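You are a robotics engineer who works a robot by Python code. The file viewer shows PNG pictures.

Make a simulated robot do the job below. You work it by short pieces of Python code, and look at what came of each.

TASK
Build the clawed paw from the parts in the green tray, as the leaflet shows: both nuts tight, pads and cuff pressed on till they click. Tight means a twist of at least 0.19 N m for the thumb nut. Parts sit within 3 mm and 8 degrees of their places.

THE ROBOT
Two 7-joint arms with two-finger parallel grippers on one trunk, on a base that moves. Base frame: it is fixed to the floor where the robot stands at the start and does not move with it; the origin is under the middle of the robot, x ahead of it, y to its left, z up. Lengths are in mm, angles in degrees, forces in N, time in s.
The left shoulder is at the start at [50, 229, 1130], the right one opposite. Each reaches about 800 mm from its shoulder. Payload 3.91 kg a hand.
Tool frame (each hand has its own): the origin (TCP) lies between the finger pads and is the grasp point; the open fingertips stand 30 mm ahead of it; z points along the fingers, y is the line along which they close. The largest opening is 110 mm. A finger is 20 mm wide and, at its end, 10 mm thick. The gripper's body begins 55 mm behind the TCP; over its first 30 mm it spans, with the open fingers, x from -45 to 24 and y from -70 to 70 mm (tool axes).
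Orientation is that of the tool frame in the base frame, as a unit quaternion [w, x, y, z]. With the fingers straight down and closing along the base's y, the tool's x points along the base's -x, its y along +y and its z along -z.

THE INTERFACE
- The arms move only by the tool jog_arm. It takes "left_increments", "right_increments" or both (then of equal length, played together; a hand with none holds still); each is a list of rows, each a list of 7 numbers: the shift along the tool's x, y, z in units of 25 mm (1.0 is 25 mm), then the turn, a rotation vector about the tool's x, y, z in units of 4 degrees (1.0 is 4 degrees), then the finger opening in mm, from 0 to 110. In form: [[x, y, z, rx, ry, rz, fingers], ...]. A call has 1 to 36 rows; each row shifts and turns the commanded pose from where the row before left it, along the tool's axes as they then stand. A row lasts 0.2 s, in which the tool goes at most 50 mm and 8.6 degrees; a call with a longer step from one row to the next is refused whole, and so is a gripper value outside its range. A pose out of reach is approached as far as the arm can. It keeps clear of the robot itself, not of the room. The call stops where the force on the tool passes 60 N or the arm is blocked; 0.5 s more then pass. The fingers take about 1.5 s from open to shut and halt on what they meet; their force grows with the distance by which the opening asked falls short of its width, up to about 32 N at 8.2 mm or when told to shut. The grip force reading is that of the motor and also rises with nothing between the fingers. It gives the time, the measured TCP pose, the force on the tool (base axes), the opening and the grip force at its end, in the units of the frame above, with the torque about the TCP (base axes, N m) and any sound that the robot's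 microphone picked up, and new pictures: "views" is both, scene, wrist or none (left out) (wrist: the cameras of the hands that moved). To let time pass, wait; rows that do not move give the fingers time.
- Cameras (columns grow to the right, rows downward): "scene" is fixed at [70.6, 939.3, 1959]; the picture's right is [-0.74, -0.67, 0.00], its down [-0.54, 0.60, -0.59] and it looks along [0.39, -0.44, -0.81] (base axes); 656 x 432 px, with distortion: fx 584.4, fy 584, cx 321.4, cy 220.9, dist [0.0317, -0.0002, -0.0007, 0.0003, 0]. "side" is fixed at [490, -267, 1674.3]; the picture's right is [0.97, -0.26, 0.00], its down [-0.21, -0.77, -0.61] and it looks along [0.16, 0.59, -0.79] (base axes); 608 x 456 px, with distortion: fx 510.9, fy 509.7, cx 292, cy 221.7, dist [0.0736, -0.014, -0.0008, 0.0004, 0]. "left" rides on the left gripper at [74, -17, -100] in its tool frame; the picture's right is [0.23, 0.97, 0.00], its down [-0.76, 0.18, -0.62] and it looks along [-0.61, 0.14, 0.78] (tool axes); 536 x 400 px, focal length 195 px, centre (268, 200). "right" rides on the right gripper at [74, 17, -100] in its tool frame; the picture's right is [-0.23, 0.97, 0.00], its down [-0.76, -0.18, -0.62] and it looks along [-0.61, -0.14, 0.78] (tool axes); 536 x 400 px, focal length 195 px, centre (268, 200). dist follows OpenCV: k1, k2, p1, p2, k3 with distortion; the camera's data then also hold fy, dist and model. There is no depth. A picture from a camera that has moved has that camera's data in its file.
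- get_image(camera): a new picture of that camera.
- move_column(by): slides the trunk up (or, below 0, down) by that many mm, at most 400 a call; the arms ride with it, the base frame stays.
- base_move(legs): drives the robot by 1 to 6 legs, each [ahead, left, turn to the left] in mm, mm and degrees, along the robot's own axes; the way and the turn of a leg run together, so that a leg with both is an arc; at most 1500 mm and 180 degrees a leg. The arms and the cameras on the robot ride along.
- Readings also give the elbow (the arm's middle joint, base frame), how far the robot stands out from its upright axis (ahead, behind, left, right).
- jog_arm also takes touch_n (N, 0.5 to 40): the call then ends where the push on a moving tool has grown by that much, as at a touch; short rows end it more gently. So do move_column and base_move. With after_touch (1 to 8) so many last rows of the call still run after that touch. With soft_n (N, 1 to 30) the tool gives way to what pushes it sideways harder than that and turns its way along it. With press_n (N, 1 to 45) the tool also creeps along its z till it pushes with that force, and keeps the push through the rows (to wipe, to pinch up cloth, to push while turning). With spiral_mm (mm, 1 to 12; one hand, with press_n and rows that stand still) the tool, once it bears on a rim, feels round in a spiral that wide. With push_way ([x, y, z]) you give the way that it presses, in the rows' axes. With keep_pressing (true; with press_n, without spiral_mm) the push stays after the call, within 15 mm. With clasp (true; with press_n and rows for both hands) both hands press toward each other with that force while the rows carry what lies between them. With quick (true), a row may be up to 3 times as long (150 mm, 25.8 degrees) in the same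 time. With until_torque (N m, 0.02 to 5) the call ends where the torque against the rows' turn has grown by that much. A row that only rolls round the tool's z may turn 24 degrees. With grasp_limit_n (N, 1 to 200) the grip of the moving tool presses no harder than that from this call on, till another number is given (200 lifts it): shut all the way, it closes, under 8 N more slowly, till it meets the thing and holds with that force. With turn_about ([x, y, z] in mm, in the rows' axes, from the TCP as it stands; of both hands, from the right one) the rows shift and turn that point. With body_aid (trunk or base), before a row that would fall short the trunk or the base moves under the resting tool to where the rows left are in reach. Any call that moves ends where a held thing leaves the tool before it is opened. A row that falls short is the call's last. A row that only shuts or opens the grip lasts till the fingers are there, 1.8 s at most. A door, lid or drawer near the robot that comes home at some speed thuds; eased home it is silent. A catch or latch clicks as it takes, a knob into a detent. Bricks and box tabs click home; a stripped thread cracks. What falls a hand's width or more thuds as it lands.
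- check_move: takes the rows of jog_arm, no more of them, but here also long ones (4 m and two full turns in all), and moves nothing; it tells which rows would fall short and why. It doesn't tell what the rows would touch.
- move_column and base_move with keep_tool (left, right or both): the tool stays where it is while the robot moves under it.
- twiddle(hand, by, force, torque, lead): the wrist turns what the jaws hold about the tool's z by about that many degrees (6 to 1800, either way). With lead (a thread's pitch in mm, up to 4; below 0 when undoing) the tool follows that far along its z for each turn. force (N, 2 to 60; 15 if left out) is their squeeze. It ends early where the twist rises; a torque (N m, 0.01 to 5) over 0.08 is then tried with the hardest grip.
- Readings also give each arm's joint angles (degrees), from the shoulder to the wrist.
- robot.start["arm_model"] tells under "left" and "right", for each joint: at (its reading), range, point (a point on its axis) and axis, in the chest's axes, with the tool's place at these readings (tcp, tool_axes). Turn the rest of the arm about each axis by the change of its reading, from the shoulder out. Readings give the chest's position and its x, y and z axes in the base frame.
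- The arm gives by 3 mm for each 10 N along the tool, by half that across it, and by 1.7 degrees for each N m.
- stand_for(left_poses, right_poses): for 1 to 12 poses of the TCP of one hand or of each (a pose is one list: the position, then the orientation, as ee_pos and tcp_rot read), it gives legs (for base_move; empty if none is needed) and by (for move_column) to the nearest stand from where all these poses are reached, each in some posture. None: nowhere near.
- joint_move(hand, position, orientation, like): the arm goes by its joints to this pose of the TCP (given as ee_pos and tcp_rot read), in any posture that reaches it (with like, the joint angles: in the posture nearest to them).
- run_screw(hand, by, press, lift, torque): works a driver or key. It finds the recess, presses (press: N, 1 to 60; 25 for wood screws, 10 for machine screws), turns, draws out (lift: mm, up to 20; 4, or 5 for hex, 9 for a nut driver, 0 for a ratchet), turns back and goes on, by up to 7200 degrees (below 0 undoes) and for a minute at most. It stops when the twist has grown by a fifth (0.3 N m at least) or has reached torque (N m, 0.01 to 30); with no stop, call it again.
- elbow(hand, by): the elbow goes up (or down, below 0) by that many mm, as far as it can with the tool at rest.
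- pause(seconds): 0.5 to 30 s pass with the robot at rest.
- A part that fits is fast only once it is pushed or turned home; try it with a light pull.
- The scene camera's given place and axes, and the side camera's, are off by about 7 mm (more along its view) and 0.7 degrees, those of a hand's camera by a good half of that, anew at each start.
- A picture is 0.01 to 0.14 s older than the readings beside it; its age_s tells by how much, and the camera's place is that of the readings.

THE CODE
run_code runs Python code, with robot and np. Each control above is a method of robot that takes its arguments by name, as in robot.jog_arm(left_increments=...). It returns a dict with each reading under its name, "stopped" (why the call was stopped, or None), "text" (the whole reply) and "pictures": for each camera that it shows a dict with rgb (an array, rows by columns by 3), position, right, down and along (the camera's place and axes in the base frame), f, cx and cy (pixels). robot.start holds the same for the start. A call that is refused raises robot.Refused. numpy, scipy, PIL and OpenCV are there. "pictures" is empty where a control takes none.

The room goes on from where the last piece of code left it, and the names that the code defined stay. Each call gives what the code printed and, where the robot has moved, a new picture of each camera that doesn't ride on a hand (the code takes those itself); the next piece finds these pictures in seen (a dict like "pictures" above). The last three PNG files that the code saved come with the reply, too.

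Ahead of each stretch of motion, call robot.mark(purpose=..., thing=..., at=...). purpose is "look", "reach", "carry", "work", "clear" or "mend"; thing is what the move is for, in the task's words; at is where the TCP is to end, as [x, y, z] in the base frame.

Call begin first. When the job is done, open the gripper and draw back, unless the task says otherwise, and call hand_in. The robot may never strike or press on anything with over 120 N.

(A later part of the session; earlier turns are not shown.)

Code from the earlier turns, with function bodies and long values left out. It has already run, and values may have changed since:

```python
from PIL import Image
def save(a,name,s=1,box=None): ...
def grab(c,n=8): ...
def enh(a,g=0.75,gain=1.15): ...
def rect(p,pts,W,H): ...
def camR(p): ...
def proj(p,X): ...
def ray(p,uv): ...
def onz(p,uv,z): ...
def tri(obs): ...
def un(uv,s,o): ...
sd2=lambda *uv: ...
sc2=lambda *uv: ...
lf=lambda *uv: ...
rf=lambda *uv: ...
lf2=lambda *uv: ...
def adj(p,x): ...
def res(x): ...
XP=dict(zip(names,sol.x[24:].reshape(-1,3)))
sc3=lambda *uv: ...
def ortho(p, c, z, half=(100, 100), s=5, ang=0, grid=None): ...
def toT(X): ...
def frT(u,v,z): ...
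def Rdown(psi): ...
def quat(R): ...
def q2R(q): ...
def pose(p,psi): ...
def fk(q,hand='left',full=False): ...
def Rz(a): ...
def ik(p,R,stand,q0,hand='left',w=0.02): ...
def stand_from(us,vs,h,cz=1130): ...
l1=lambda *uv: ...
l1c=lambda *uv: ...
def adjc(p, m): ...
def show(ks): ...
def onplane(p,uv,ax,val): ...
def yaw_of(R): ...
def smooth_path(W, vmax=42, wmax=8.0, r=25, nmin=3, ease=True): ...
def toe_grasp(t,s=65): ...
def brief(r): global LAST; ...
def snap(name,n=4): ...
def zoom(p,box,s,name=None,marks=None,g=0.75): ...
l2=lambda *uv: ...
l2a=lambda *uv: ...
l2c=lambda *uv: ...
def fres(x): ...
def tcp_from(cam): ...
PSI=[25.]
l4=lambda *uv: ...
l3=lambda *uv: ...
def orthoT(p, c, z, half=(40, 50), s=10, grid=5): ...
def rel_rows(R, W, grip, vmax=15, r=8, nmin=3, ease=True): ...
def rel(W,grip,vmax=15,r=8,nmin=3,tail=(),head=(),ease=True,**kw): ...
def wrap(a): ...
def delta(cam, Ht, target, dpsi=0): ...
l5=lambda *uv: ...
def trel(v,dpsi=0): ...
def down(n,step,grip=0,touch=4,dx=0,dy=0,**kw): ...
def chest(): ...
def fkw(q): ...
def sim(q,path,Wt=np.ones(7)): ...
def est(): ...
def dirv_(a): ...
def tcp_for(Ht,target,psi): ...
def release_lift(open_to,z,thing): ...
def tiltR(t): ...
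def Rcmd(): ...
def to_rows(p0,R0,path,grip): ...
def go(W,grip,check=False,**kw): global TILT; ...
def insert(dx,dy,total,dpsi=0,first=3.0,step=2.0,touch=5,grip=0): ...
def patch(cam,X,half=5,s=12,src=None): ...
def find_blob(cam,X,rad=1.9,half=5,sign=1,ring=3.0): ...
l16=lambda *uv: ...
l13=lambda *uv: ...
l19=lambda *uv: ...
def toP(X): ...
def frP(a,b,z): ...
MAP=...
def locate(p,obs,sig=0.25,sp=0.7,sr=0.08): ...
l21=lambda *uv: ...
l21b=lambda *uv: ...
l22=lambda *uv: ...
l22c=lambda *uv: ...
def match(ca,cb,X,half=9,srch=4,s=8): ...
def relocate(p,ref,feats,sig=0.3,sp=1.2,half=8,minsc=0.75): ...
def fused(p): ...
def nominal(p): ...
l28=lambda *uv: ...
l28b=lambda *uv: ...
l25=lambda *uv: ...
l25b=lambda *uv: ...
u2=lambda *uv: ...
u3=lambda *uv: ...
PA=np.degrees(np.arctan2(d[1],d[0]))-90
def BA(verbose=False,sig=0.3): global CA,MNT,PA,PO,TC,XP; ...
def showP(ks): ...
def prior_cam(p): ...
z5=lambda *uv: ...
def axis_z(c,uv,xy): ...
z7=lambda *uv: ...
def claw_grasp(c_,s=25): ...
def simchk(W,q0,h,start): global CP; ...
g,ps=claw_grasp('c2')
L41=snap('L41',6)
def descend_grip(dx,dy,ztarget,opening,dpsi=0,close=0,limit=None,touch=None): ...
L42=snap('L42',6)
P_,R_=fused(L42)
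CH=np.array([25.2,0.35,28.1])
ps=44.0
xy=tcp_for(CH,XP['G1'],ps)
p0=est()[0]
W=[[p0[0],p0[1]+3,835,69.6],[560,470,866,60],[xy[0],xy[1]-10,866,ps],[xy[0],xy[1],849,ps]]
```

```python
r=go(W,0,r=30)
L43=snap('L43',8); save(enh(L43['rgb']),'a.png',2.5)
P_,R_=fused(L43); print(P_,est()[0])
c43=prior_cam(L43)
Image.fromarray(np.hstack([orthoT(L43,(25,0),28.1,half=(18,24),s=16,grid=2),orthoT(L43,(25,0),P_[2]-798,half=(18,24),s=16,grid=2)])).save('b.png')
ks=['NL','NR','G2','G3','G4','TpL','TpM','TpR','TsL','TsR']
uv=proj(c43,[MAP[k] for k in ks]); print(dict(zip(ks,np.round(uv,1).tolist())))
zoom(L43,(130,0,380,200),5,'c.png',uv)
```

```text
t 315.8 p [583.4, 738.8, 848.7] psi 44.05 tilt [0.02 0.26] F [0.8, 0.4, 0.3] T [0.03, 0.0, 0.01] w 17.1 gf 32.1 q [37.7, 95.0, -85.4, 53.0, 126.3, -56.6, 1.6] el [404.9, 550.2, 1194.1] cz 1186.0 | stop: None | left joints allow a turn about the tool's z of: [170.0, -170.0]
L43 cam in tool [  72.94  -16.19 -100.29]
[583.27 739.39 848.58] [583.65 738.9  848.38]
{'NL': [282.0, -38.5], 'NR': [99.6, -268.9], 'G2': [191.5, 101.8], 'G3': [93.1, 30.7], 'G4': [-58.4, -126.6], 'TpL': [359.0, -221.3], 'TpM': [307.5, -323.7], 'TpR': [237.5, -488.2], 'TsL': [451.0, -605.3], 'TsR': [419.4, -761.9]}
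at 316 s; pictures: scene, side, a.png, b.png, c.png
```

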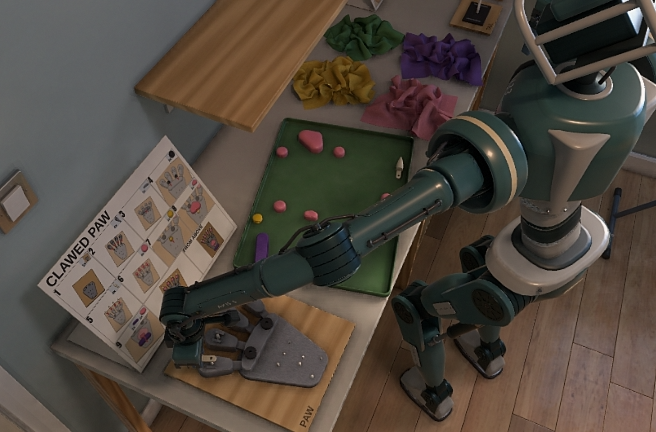

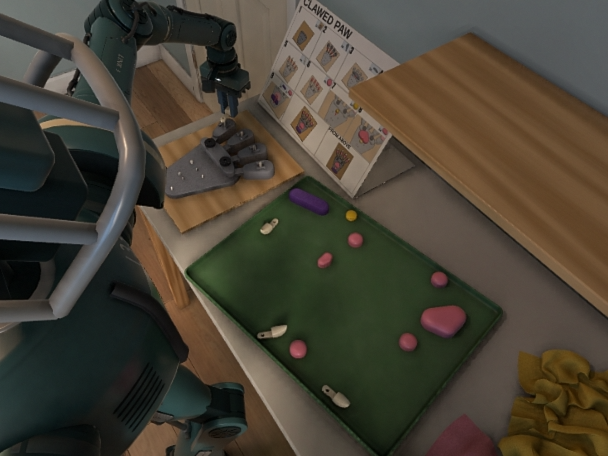

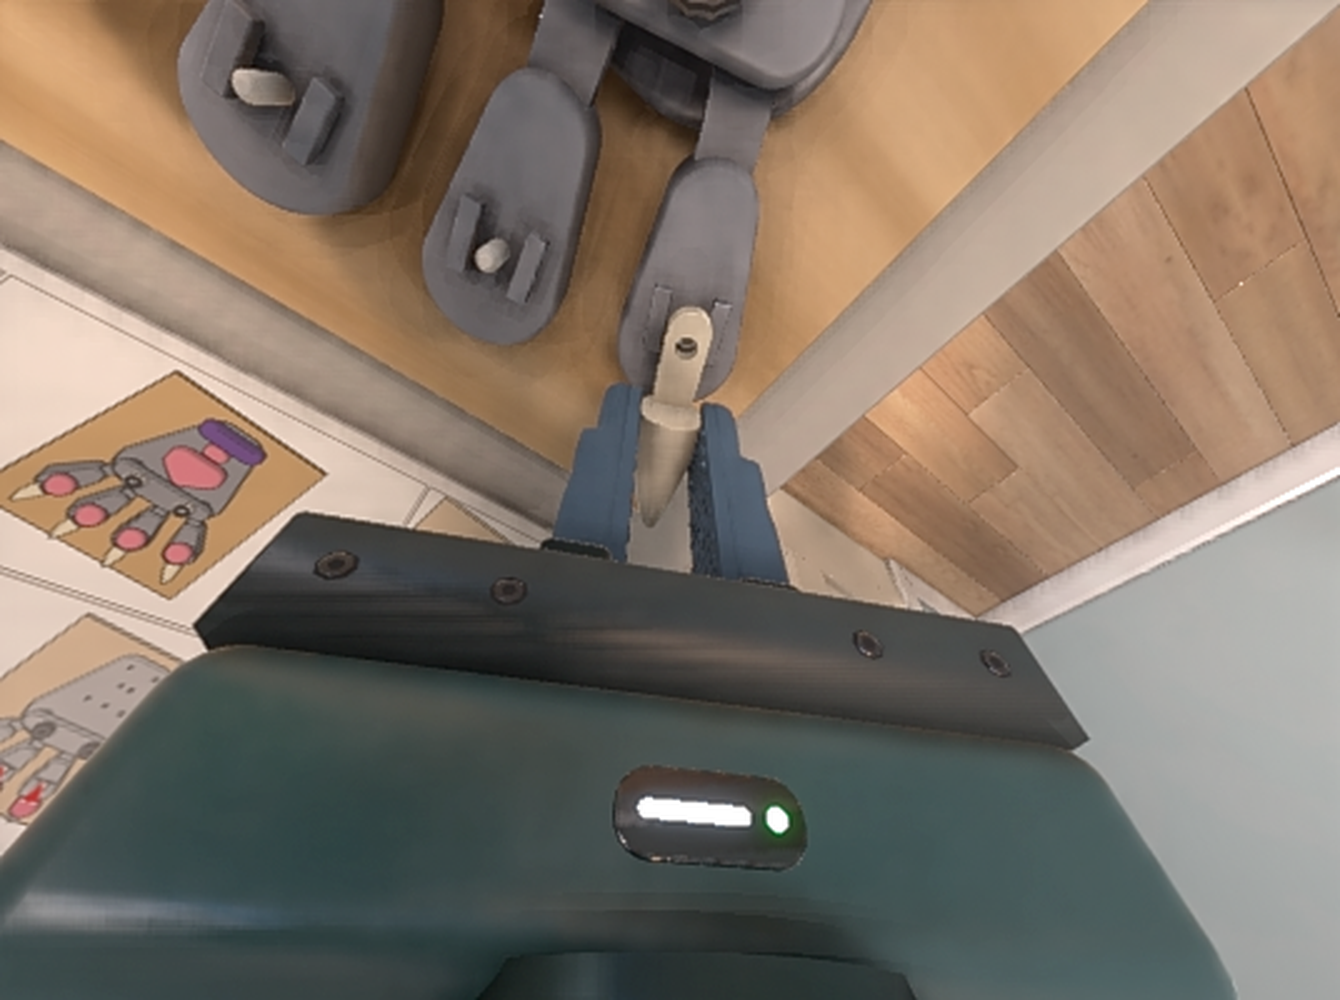

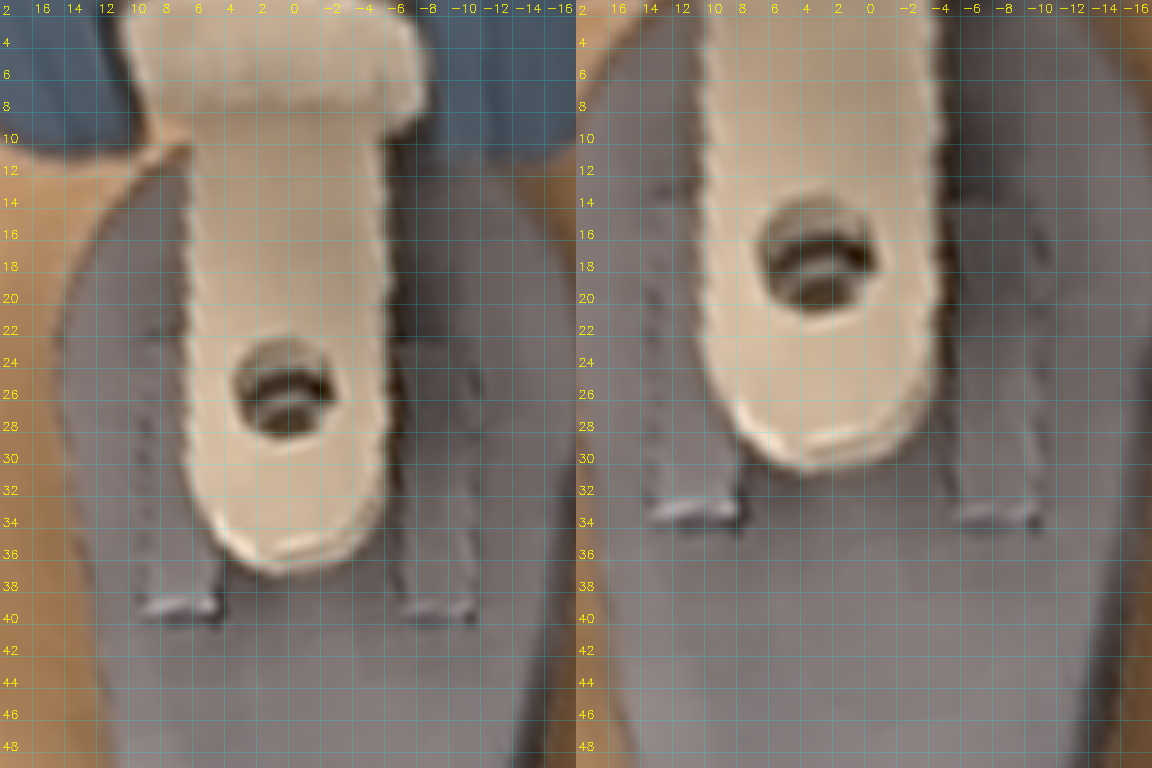

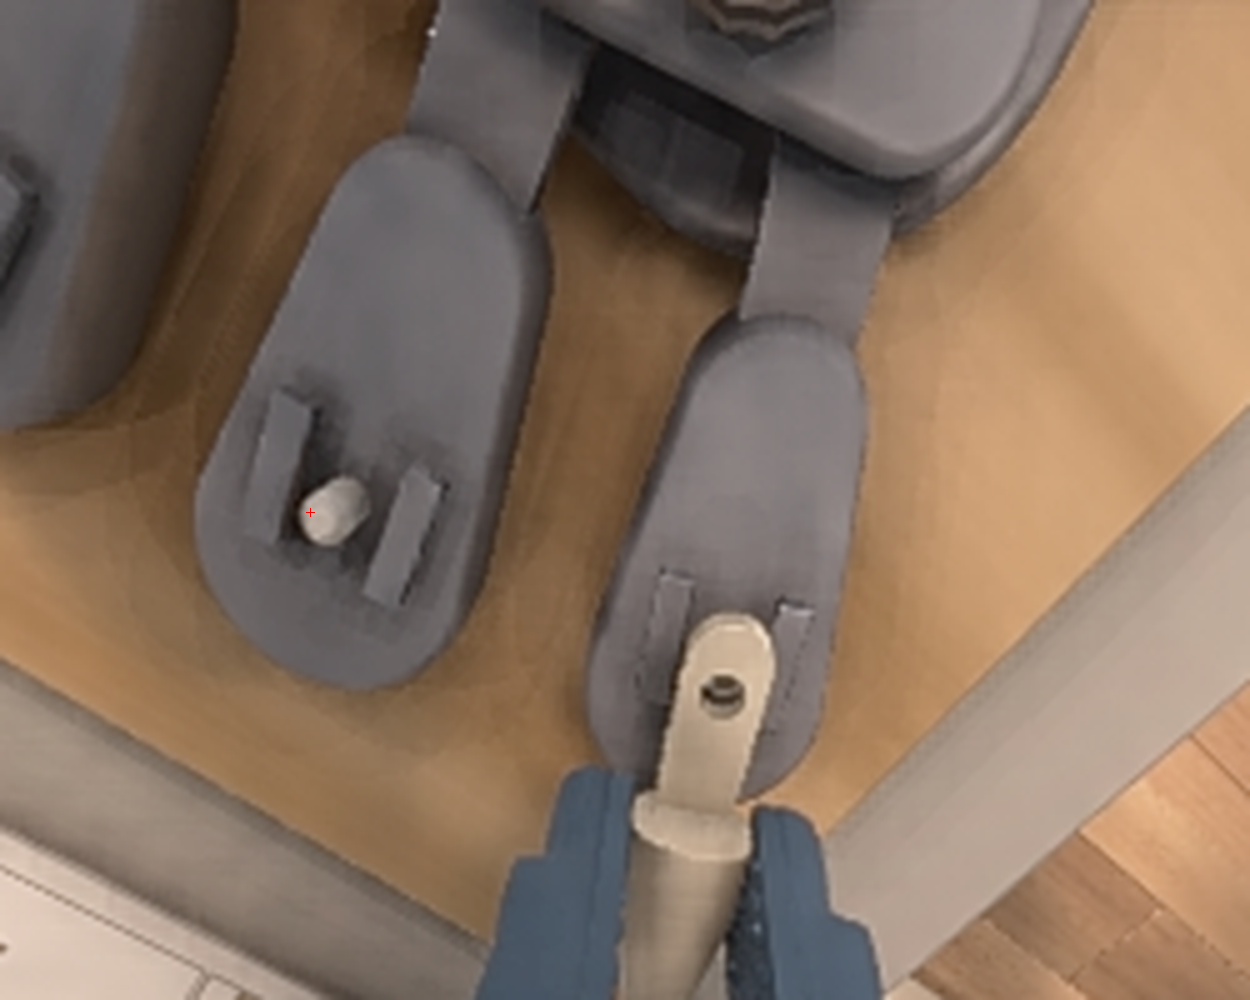

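```python
def tool_of(cam,X):
    p,R=tcp_from(cam); return R.T@(np.array(X)-p)
print('G1',tool_of(c43,XP['G1']),'G2',tool_of(c43,XP['G2']),'G3',tool_of(c43,XP['G3']))
ims=[]
for G,an in (('G2',PA+8),('G3',PA-8)):
    ims.append(np.hstack([ortho(c43,XP[G],z,half=(16,16),s=14,ang=an,grid=2) for z in (793.5,798,809.8)]))
Image.fromarray(np.vstack(ims)).save('a.png')
Image.fromarray(np.hstack([ortho(c43,XP['G1'],z,half=(16,22),s=14,ang=PA+24,grid=2) for z in (793.5,798,809.8)])).save('b.png')
```

```text
G1 [25.42 -0.33 38.8 ] G2 [ 33.48 -58.49  38.49] G3 [  58.07 -110.75   37.98]
at 316 s; pictures: a.png, b.png
```

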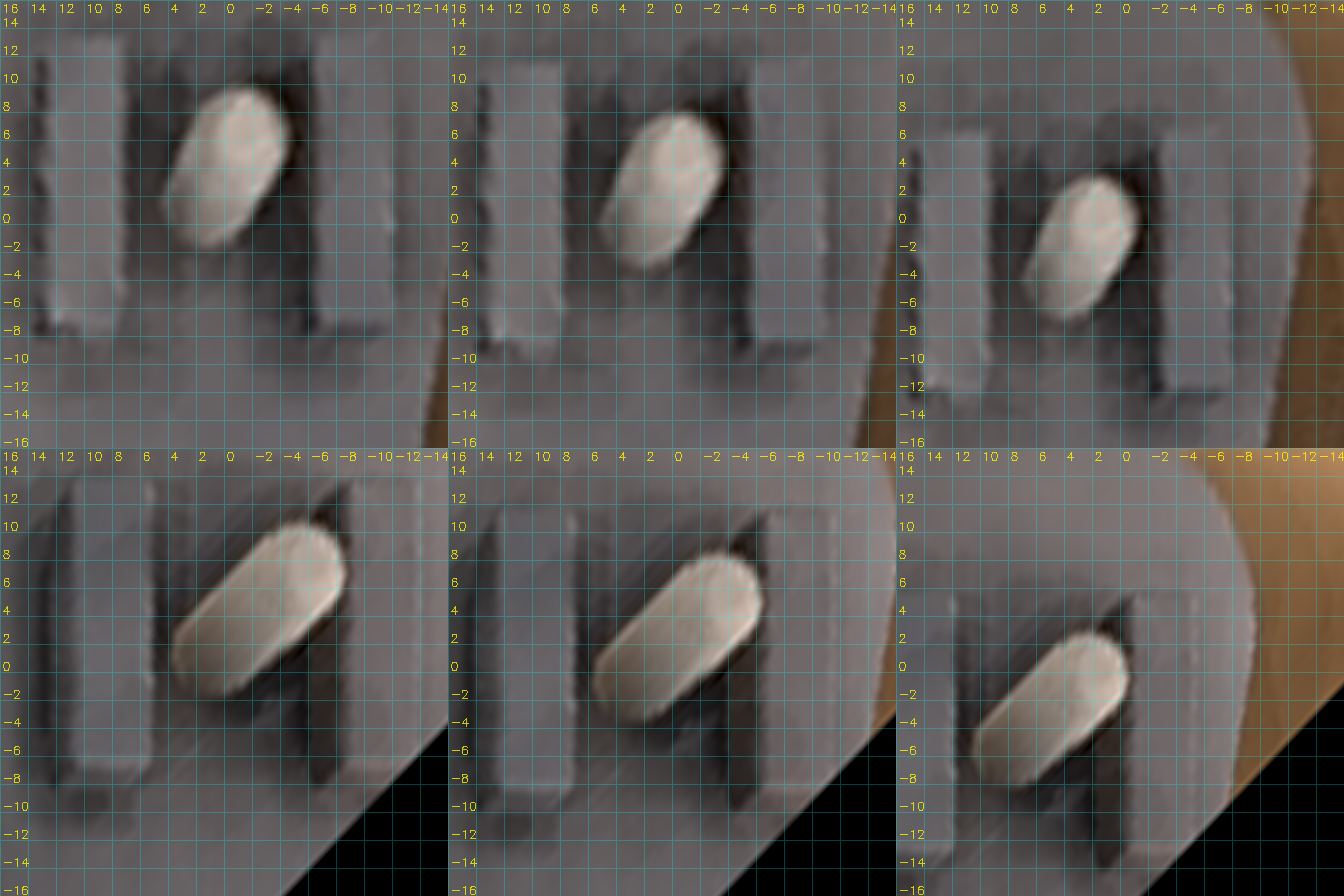

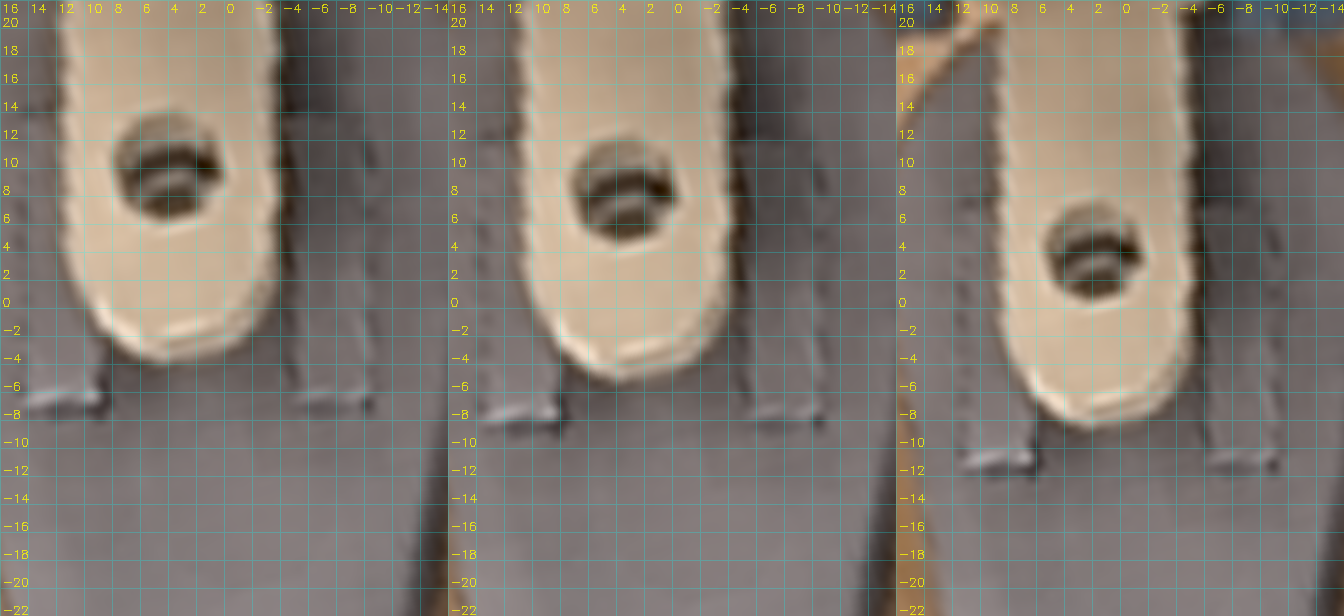

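```python
r=insert(-1.4,0.7,25,first=3.5,step=2.5,touch=3)
L44=snap('L44',6)
P_,R_=fused(L44); print(P_,est()[0])
Image.fromarray(np.hstack([orthoT(L44,(25,0),28.1,half=(18,24),s=16,grid=2),orthoT(L44,(25,0),P_[2]-798,half=(18,24),s=16,grid=2)])).save('b.png')
```

```text
t 318.7 p [584.2, 739.5, 827.7] psi 44.16 tilt [0.19 0.45] F [0.6, -0.9, 0.1] T [-0.01, 0.0, 0.01] w 17.1 gf 32.1 q [36.4, 91.8, -87.1, 49.5, 129.3, -54.9, -0.4] el [415.7, 549.0, 1181.9] cz 1186.0 | stop: stopped in row 12 (left hand): the force on the tool changed by as much as was asked; the commanded pose now lies on the row's line, as far along as the tool got | left joints allow a turn about the tool's z of: [170.0, -170.0] / stopped in row 12 (left hand): the force on the tool changed by as much as was asked; the commanded pose now lies on the row's line, as far along as the tool got
L44 cam in tool [  73.08  -16.46 -100.93]
[584.11 739.86 827.85] [584.23 739.67 827.24]
at 319 s; pictures: scene, side, b.png
```

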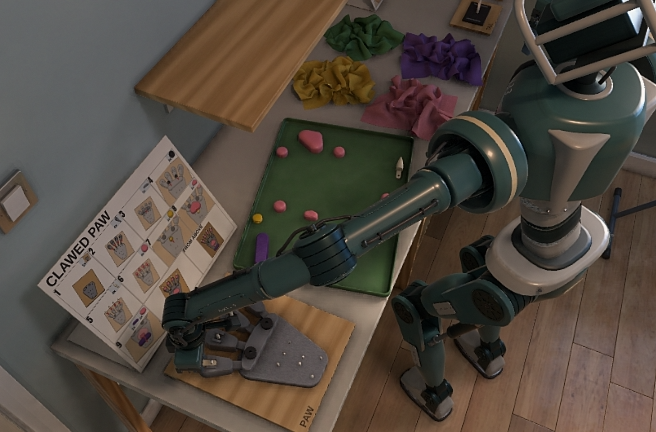

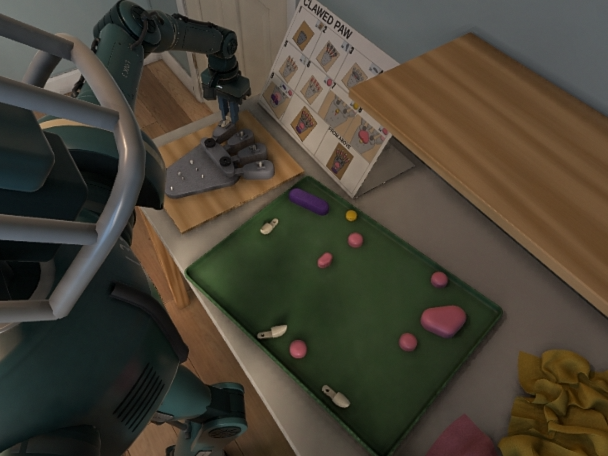

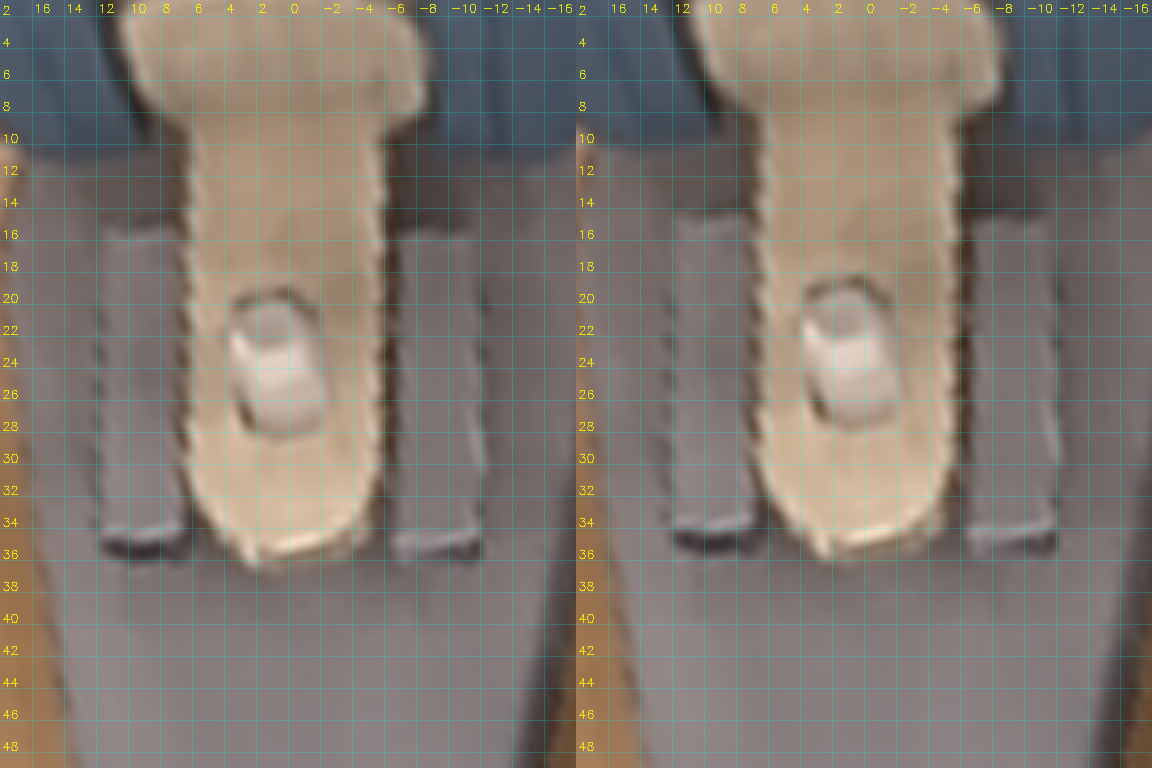

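```python
release_lift(28,866,'claw')
p0=est()[0]
g,ps=claw_grasp('c3'); print(g,ps)
W=[[p0[0],p0[1],868,PSI[0]],[600,400,866,15],[g[0]+8,g[1]+25,850,ps],[g[0],g[1],826,ps]]
rows=go(W,28,check=True,r=22)
```

```text
t 319.2 p [584.3, 739.5, 827.7] psi 44.31 tilt [-0.47 -0.07] F [-0.5, -0.1, 0.1] T [-0.01, -0.02, -0.01] w 28.5 gf 0.1 q [36.5, 91.4, -86.9, 48.6, 129.2, -55.9, -0.7] el [416.7, 550.4, 1176.6] cz 1186.0 | stop: None | left joints allow a turn about the tool's z of: [170.0, -170.0]
[557.68 153.66 765.32] -3.335697745701804
18 every row is in reach
at 319 s; pictures: scene, side
```

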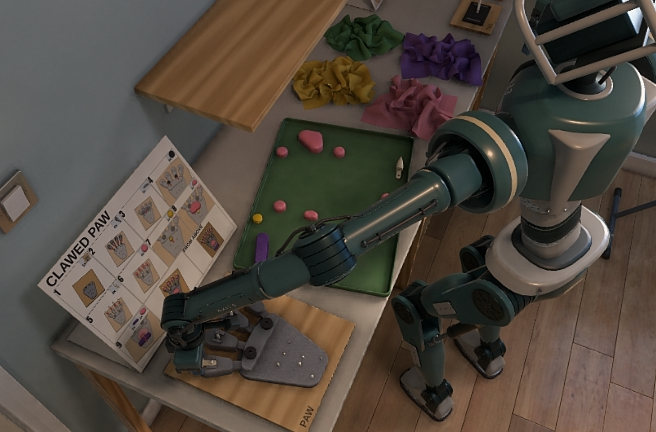

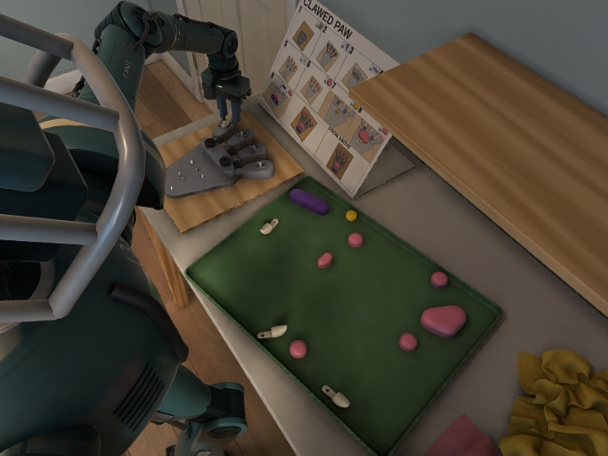

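```python
L45=snap('L45',4)
robot.mark(purpose='reach',thing='claw',at=[float(g[0]),float(g[1]),794.5])
W=[[p0[0],p0[1],880,PSI[0]],[600,400,866,15],[g[0]+8,g[1]+25,850,ps],[g[0],g[1],826,ps]]
r=go(W,28,r=20)
L46=snap('L46',6); save(enh(L46['rgb']),'a.png',2.5)
P_,R_=fused(L46); print(P_,est()[0])
Image.fromarray(np.hstack([orthoT(L46,(5,0),P_[2]-765.8,half=(30,45),s=10),orthoT(L45,(5,0),29,half=(30,45),s=10)])).save('b.png')
```

```text
L45 cam in tool [  73.09  -16.44 -101.1 ]
t 323.4 p [554.5, 155.5, 825.8] psi -3.55 tilt [0.12 0.11] F [-0.2, 0.7, -0.9] T [-0.01, 0.0, -0.03] w 28.5 gf 0.0 q [34.1, 51.9, -71.0, 132.9, 47.9, -91.9, 81.4] el [513.5, 452.1, 1018.9] cz 1185.9 | stop: None | left joints allow a turn about the tool's z of: [280.0, -120.0]
L46 cam in tool [ 73.28 -16.98 -99.48]
[554.64 155.62 825.26] [554.85 155.32 824.83]
at 323 s; pictures: scene, side, a.png, b.png
```

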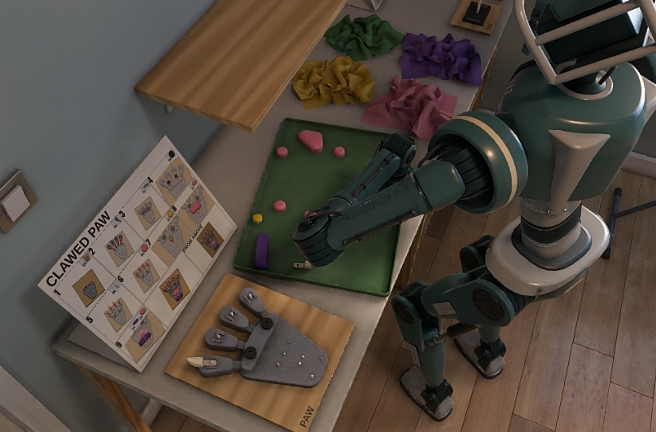

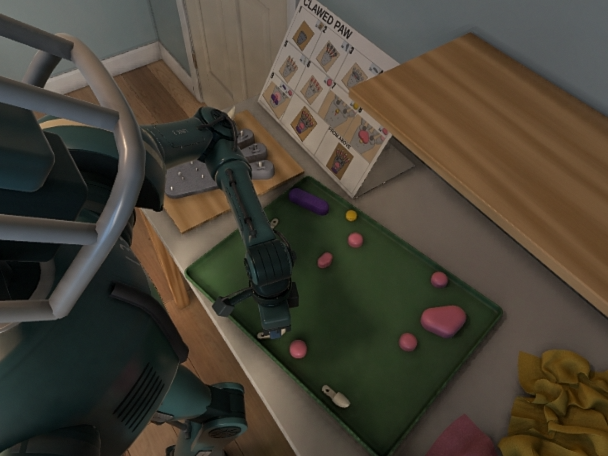

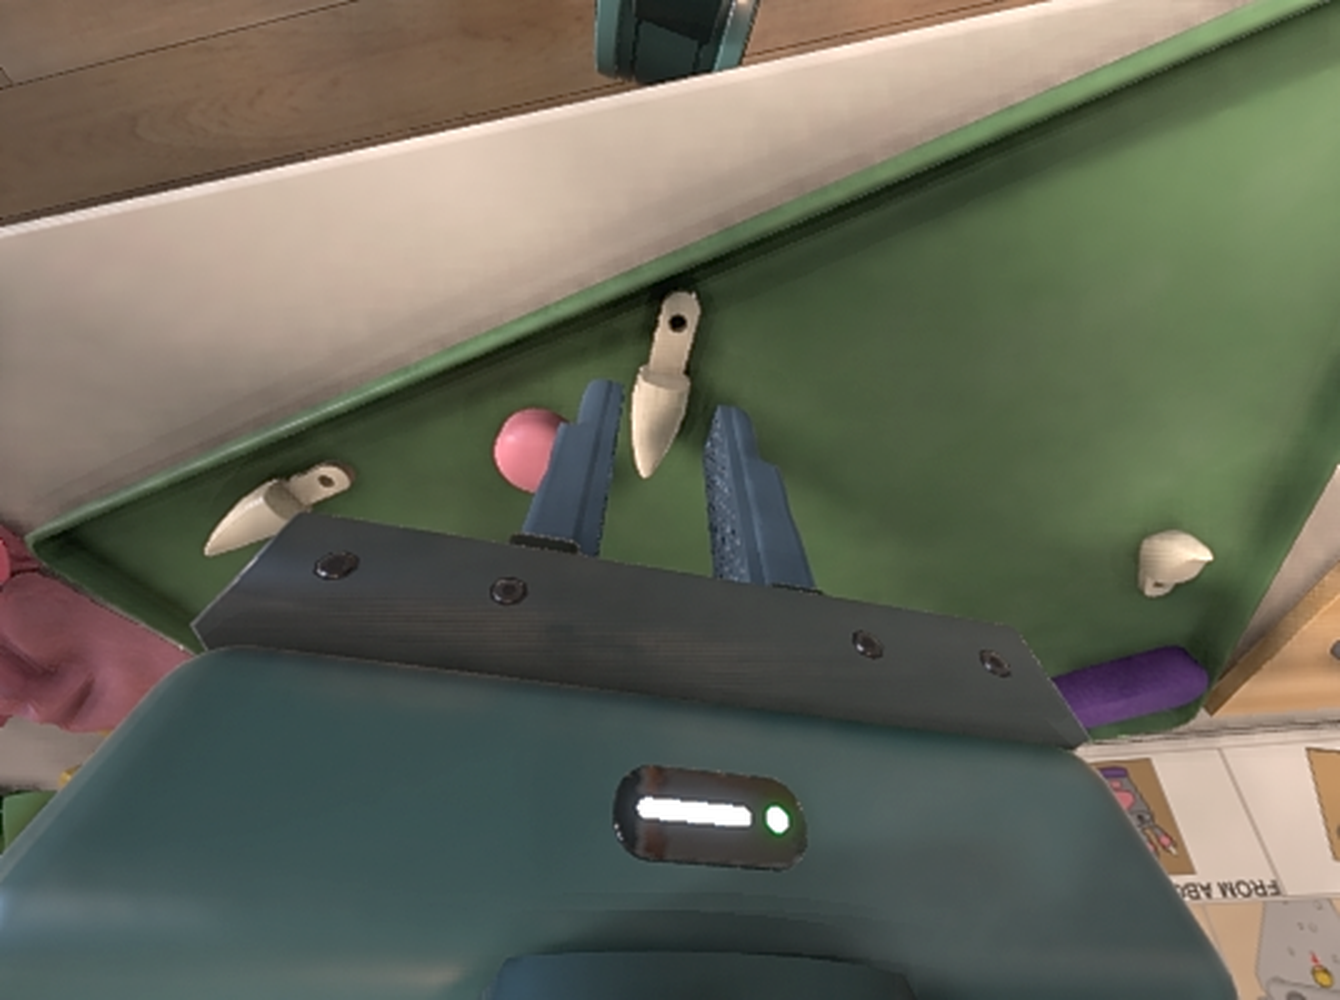

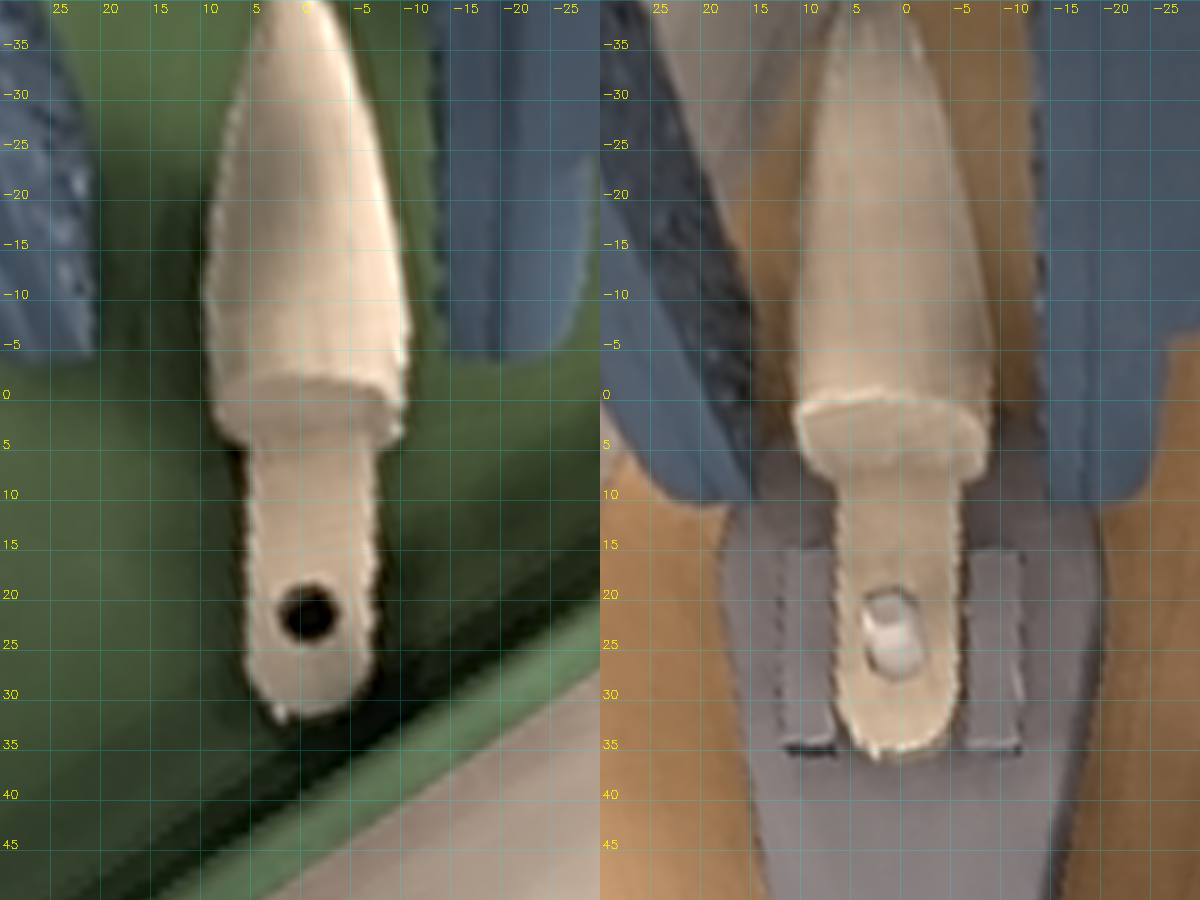

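```python
r=descend_grip(-3.3,-1.1,794.8,28,dpsi=-0.8)
L47=snap('L47',6)
P_,R_=fused(L47); print(P_,est()[0])
zt=(P_[2]+est()[0][2])/2-765.8; print(zt)
Image.fromarray(np.hstack([orthoT(L47,(5,0),zt,half=(30,45),s=10),orthoT(L47,(25,0),zt,half=(12,18),s=25,grid=2)])).save('b.png')
```

```text
t 325.1 p [559.3, 152.9, 796.2] psi -4.47 tilt [0.01 0.23] F [-0.3, -0.5, -0.7] T [-0.01, -0.02, -0.02] w 17.6 gf 31.9 q [32.2, 50.5, -72.8, 128.2, 44.6, -88.3, 78.7] el [511.0, 445.1, 1008.6] cz 1185.9 | stop: None | left joints allow a turn about the tool's z of: [280.0, -150.0]
L47 cam in tool [ 75.06 -17.31 -99.36]
[558.55 152.87 795.61] [559.14 152.89 795.5 ]
29.75348226828237
at 325 s; pictures: scene, side, b.png
```

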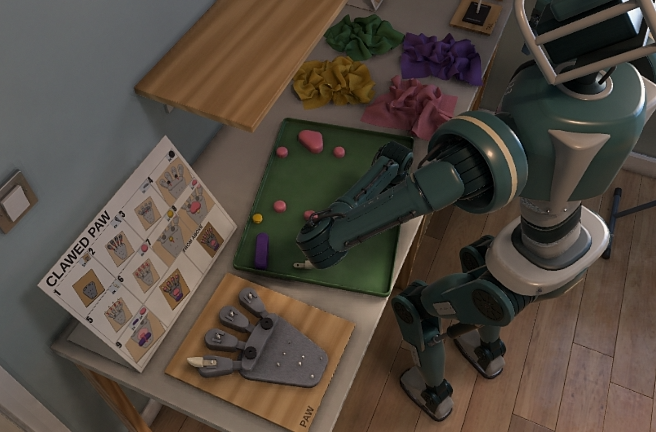

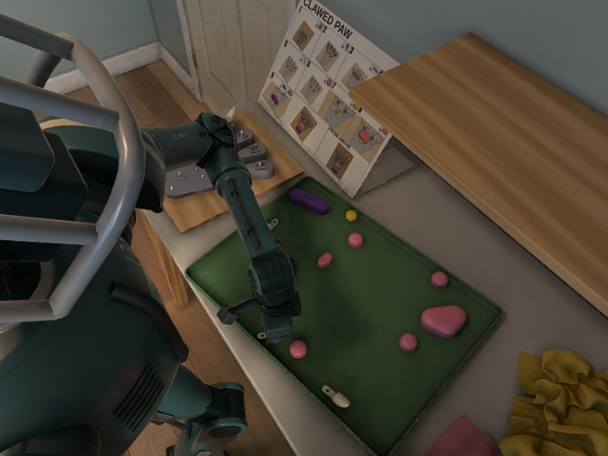

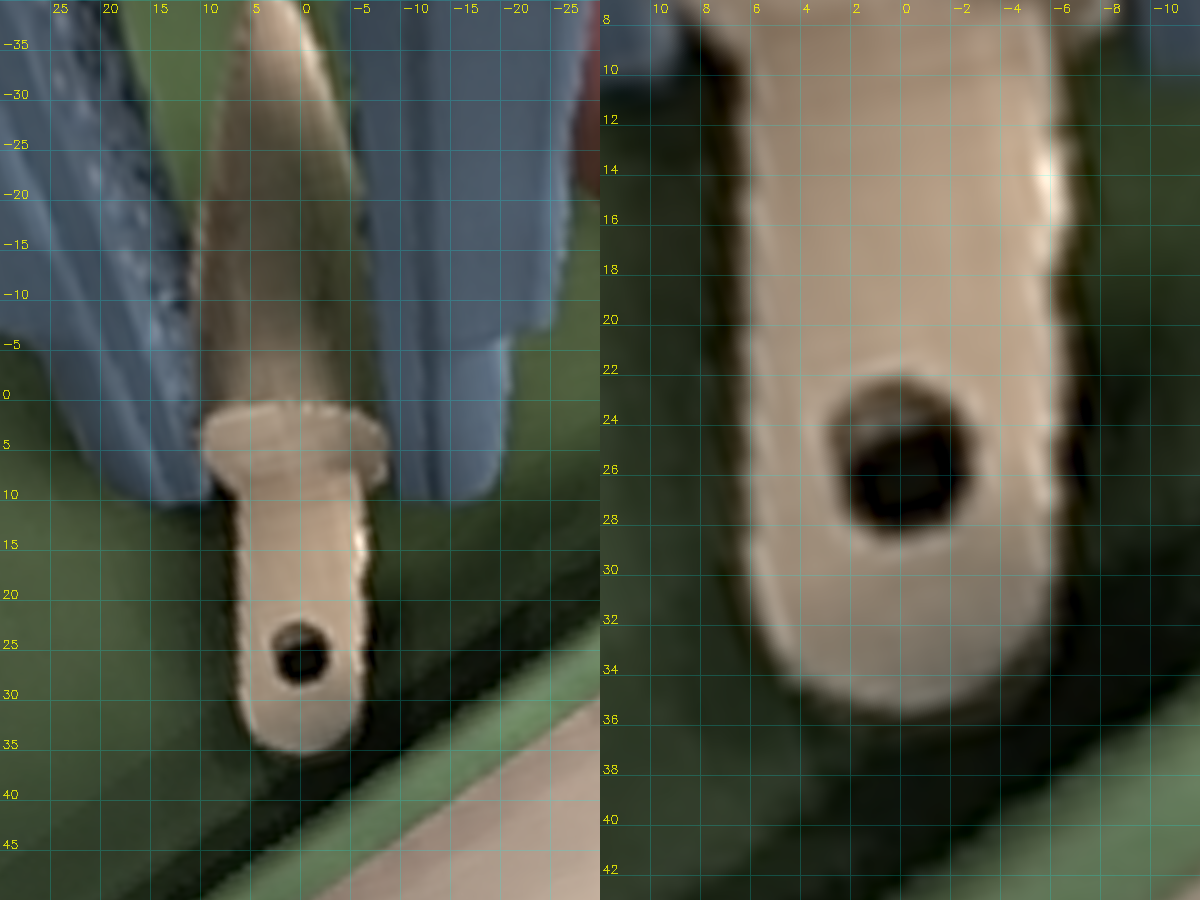

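```python
CH=np.array([25.25,-0.1,29.75]); ps=PA+8
GO=np.array([0.6,0.9,0])
xy=tcp_for(CH,XP['G2']+GO,ps); print(xy)
p0=est()[0]
robot.mark(purpose='carry',thing='claw',at=[float(xy[0]),float(xy[1]),828.8])
W=[[p0[0]+2,p0[1]+1,835,PSI[0]],[600,400,866,12],[xy[0],xy[1]-10,866,ps],[xy[0],xy[1],850.5,ps]]
r=go(W,0,r=30)
def clawview(name,G,an,zt):
    L=snap(name,8); P_,R_=fused(L); print(P_,est()[0]); c=prior_cam(L); print('G in tool',tool_of(c,XP[G]))
    save(enh(L['rgb']),'a.png',2.5)
    Image.fromarray(np.hstack([orthoT(L,(25,0),zt,half=(18,24),s=16,grid=2),orthoT(L,(25,0),(P_[2]+est()[0][2])/2-798,half=(18,24),s=16,grid=2)])).save('b.png')
    return L,c
L48,c48=clawview('L48','G2',ps,29.75)
Image.fromarray(np.hstack([ortho(c48,XP['G3'],z,half=(16,16),s=14,ang=PA-8,grid=2) for z in (793.5,798,809.8)])).save('c.png')
```

```text
[622.99 686.73]
t 328.7 p [621.6, 689.2, 849.7] psi 27.07 tilt [0.03 0.36] F [-0.5, 0.0, 1.1] T [-0.01, -0.01, 0.01] w 17.6 gf 32.1 q [33.1, 95.7, -74.2, 64.0, 115.3, -56.4, -0.9] el [409.4, 552.0, 1196.3] cz 1185.8 | stop: None | left joints allow a turn about the tool's z of: [170.0, -170.0]
L48 cam in tool [  74.28  -17.36 -101.74]
[621.22 689.   850.26] [622.01 689.24 849.84]
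G in tool [25.77 -3.62 40.37]
at 329 s; pictures: scene, side, a.png, b.png, c.png
```

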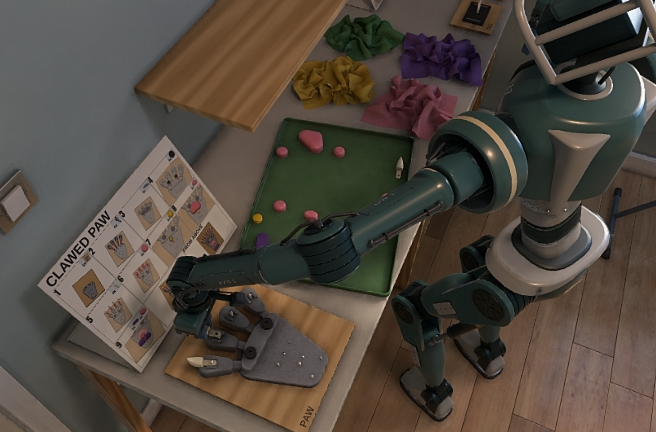

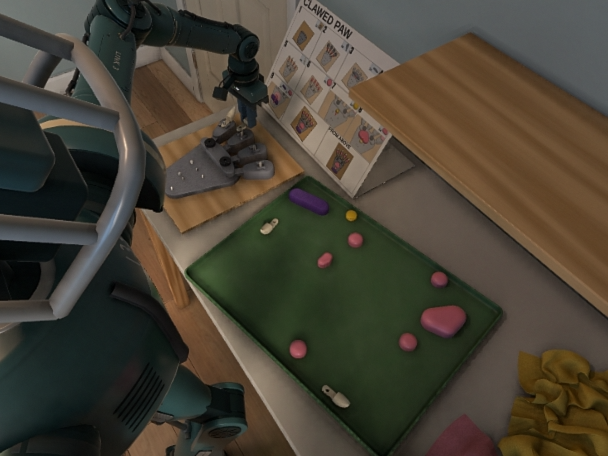

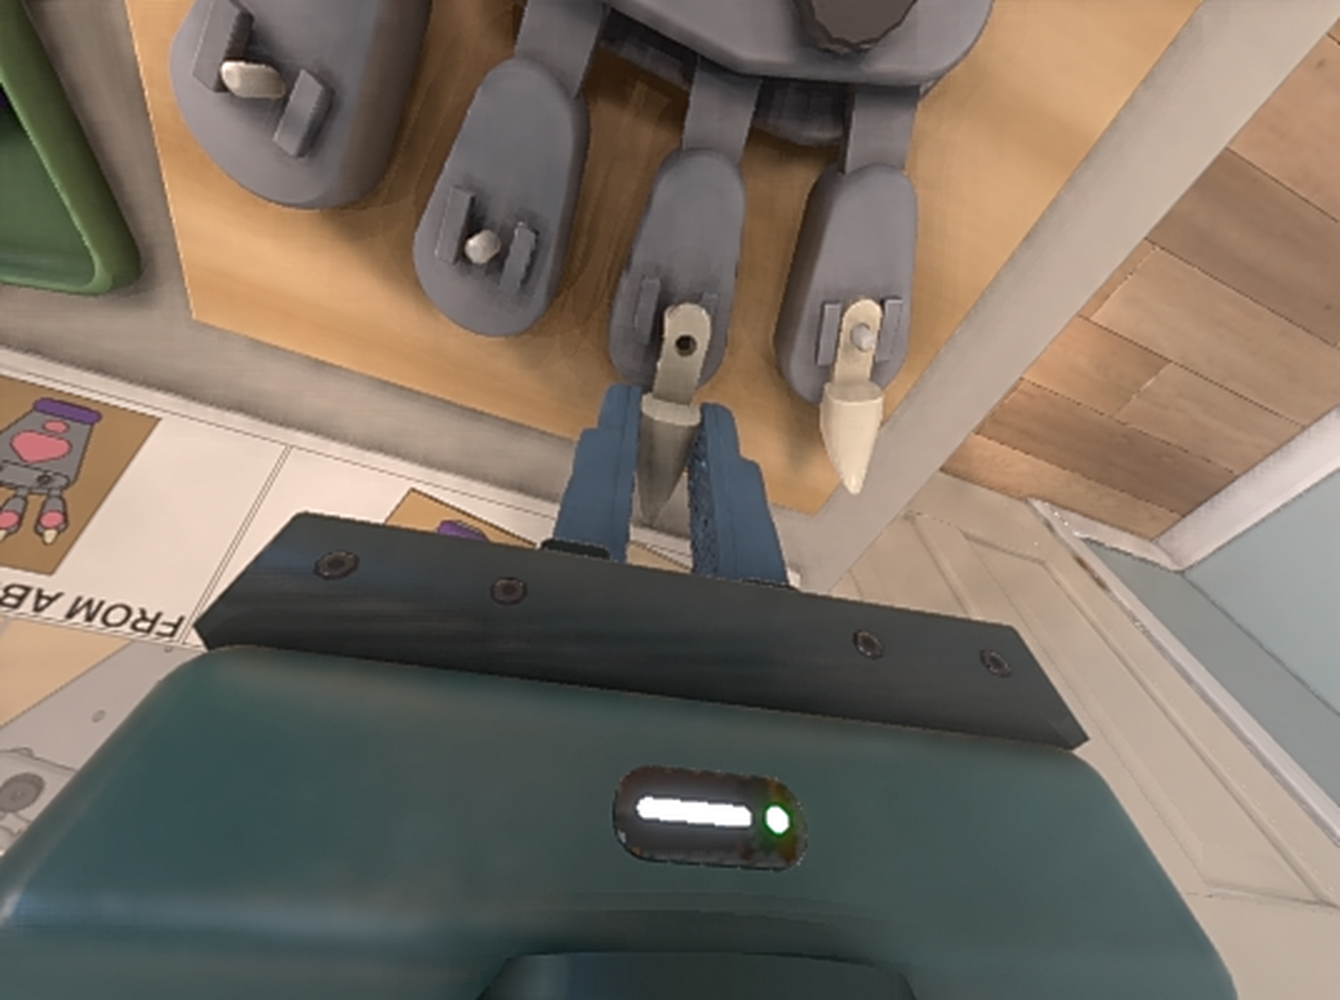

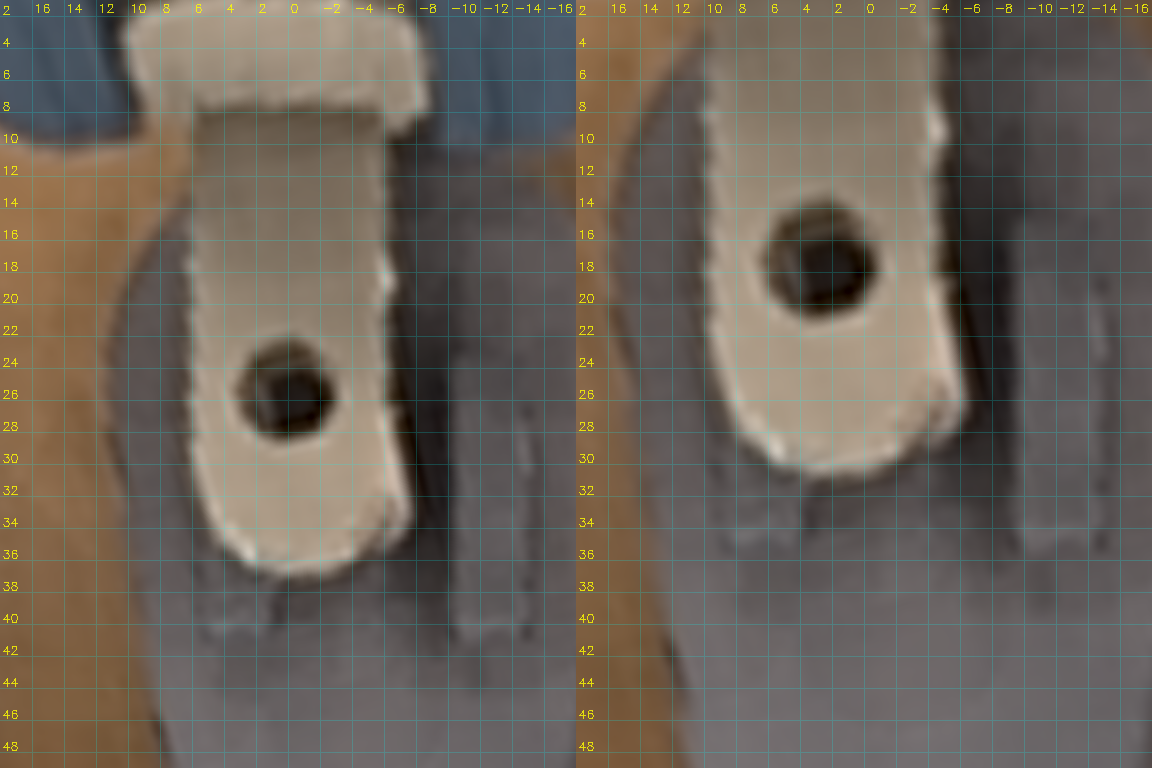

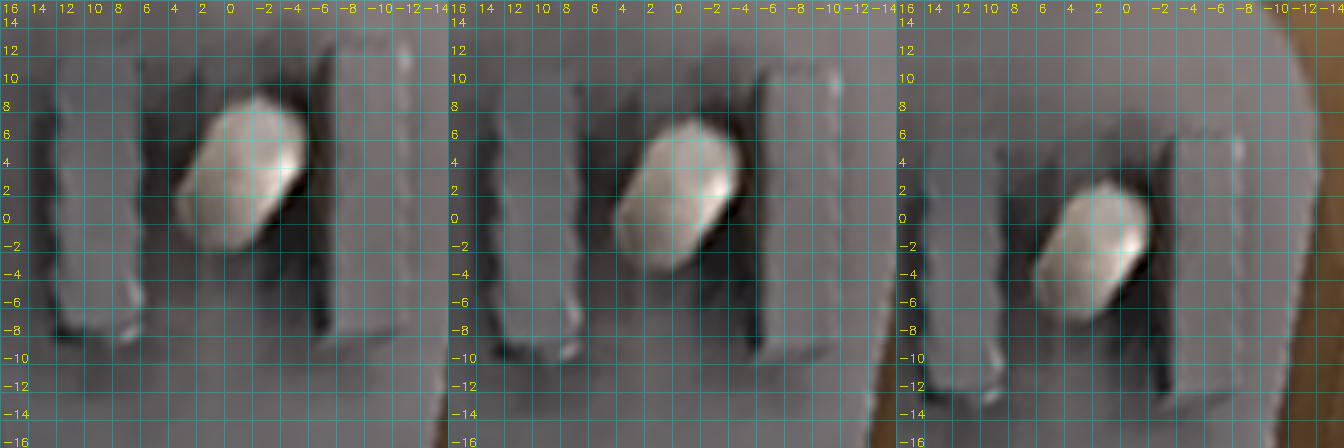

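```python
r=insert(-0.2,-2.35,24,first=3.5,step=2.5,touch=3)
L49=snap('L49',6)
P_,R_=fused(L49); print(P_,est()[0])
Image.fromarray(np.hstack([orthoT(L49,(25,0),29.75,half=(18,24),s=16,grid=2),orthoT(L49,(25,0),P_[2]-798,half=(18,24),s=16,grid=2)])).save('b.png')
```

```text
t 330.5 p [622.0, 685.0, 843.9] psi 27.07 tilt [0.03 0.36] F [0.3, 0.6, -0.5] T [0.0, -0.02, 0.05] w 17.6 gf 31.9 q [32.7, 95.2, -74.5, 64.4, 115.1, -55.4, -0.2] el [408.1, 550.3, 1197.1] cz 1185.7 | stop: stopped in row 7 (left hand): the force on the tool changed by as much as was asked; the commanded pose now lies on the row's line, as far along as the tool got | left joints allow a turn about the tool's z of: [170.0, -170.0] / stopped in row 7 (left hand): the force on the tool changed by as much as was asked; the commanded pose now lies on the row's line, as far along as the tool got
L49 cam in tool [  73.07  -16.3  -100.33]
[621.97 685.52 843.77] [622.42 685.32 843.51]
at 331 s; pictures: scene, side, b.png
```

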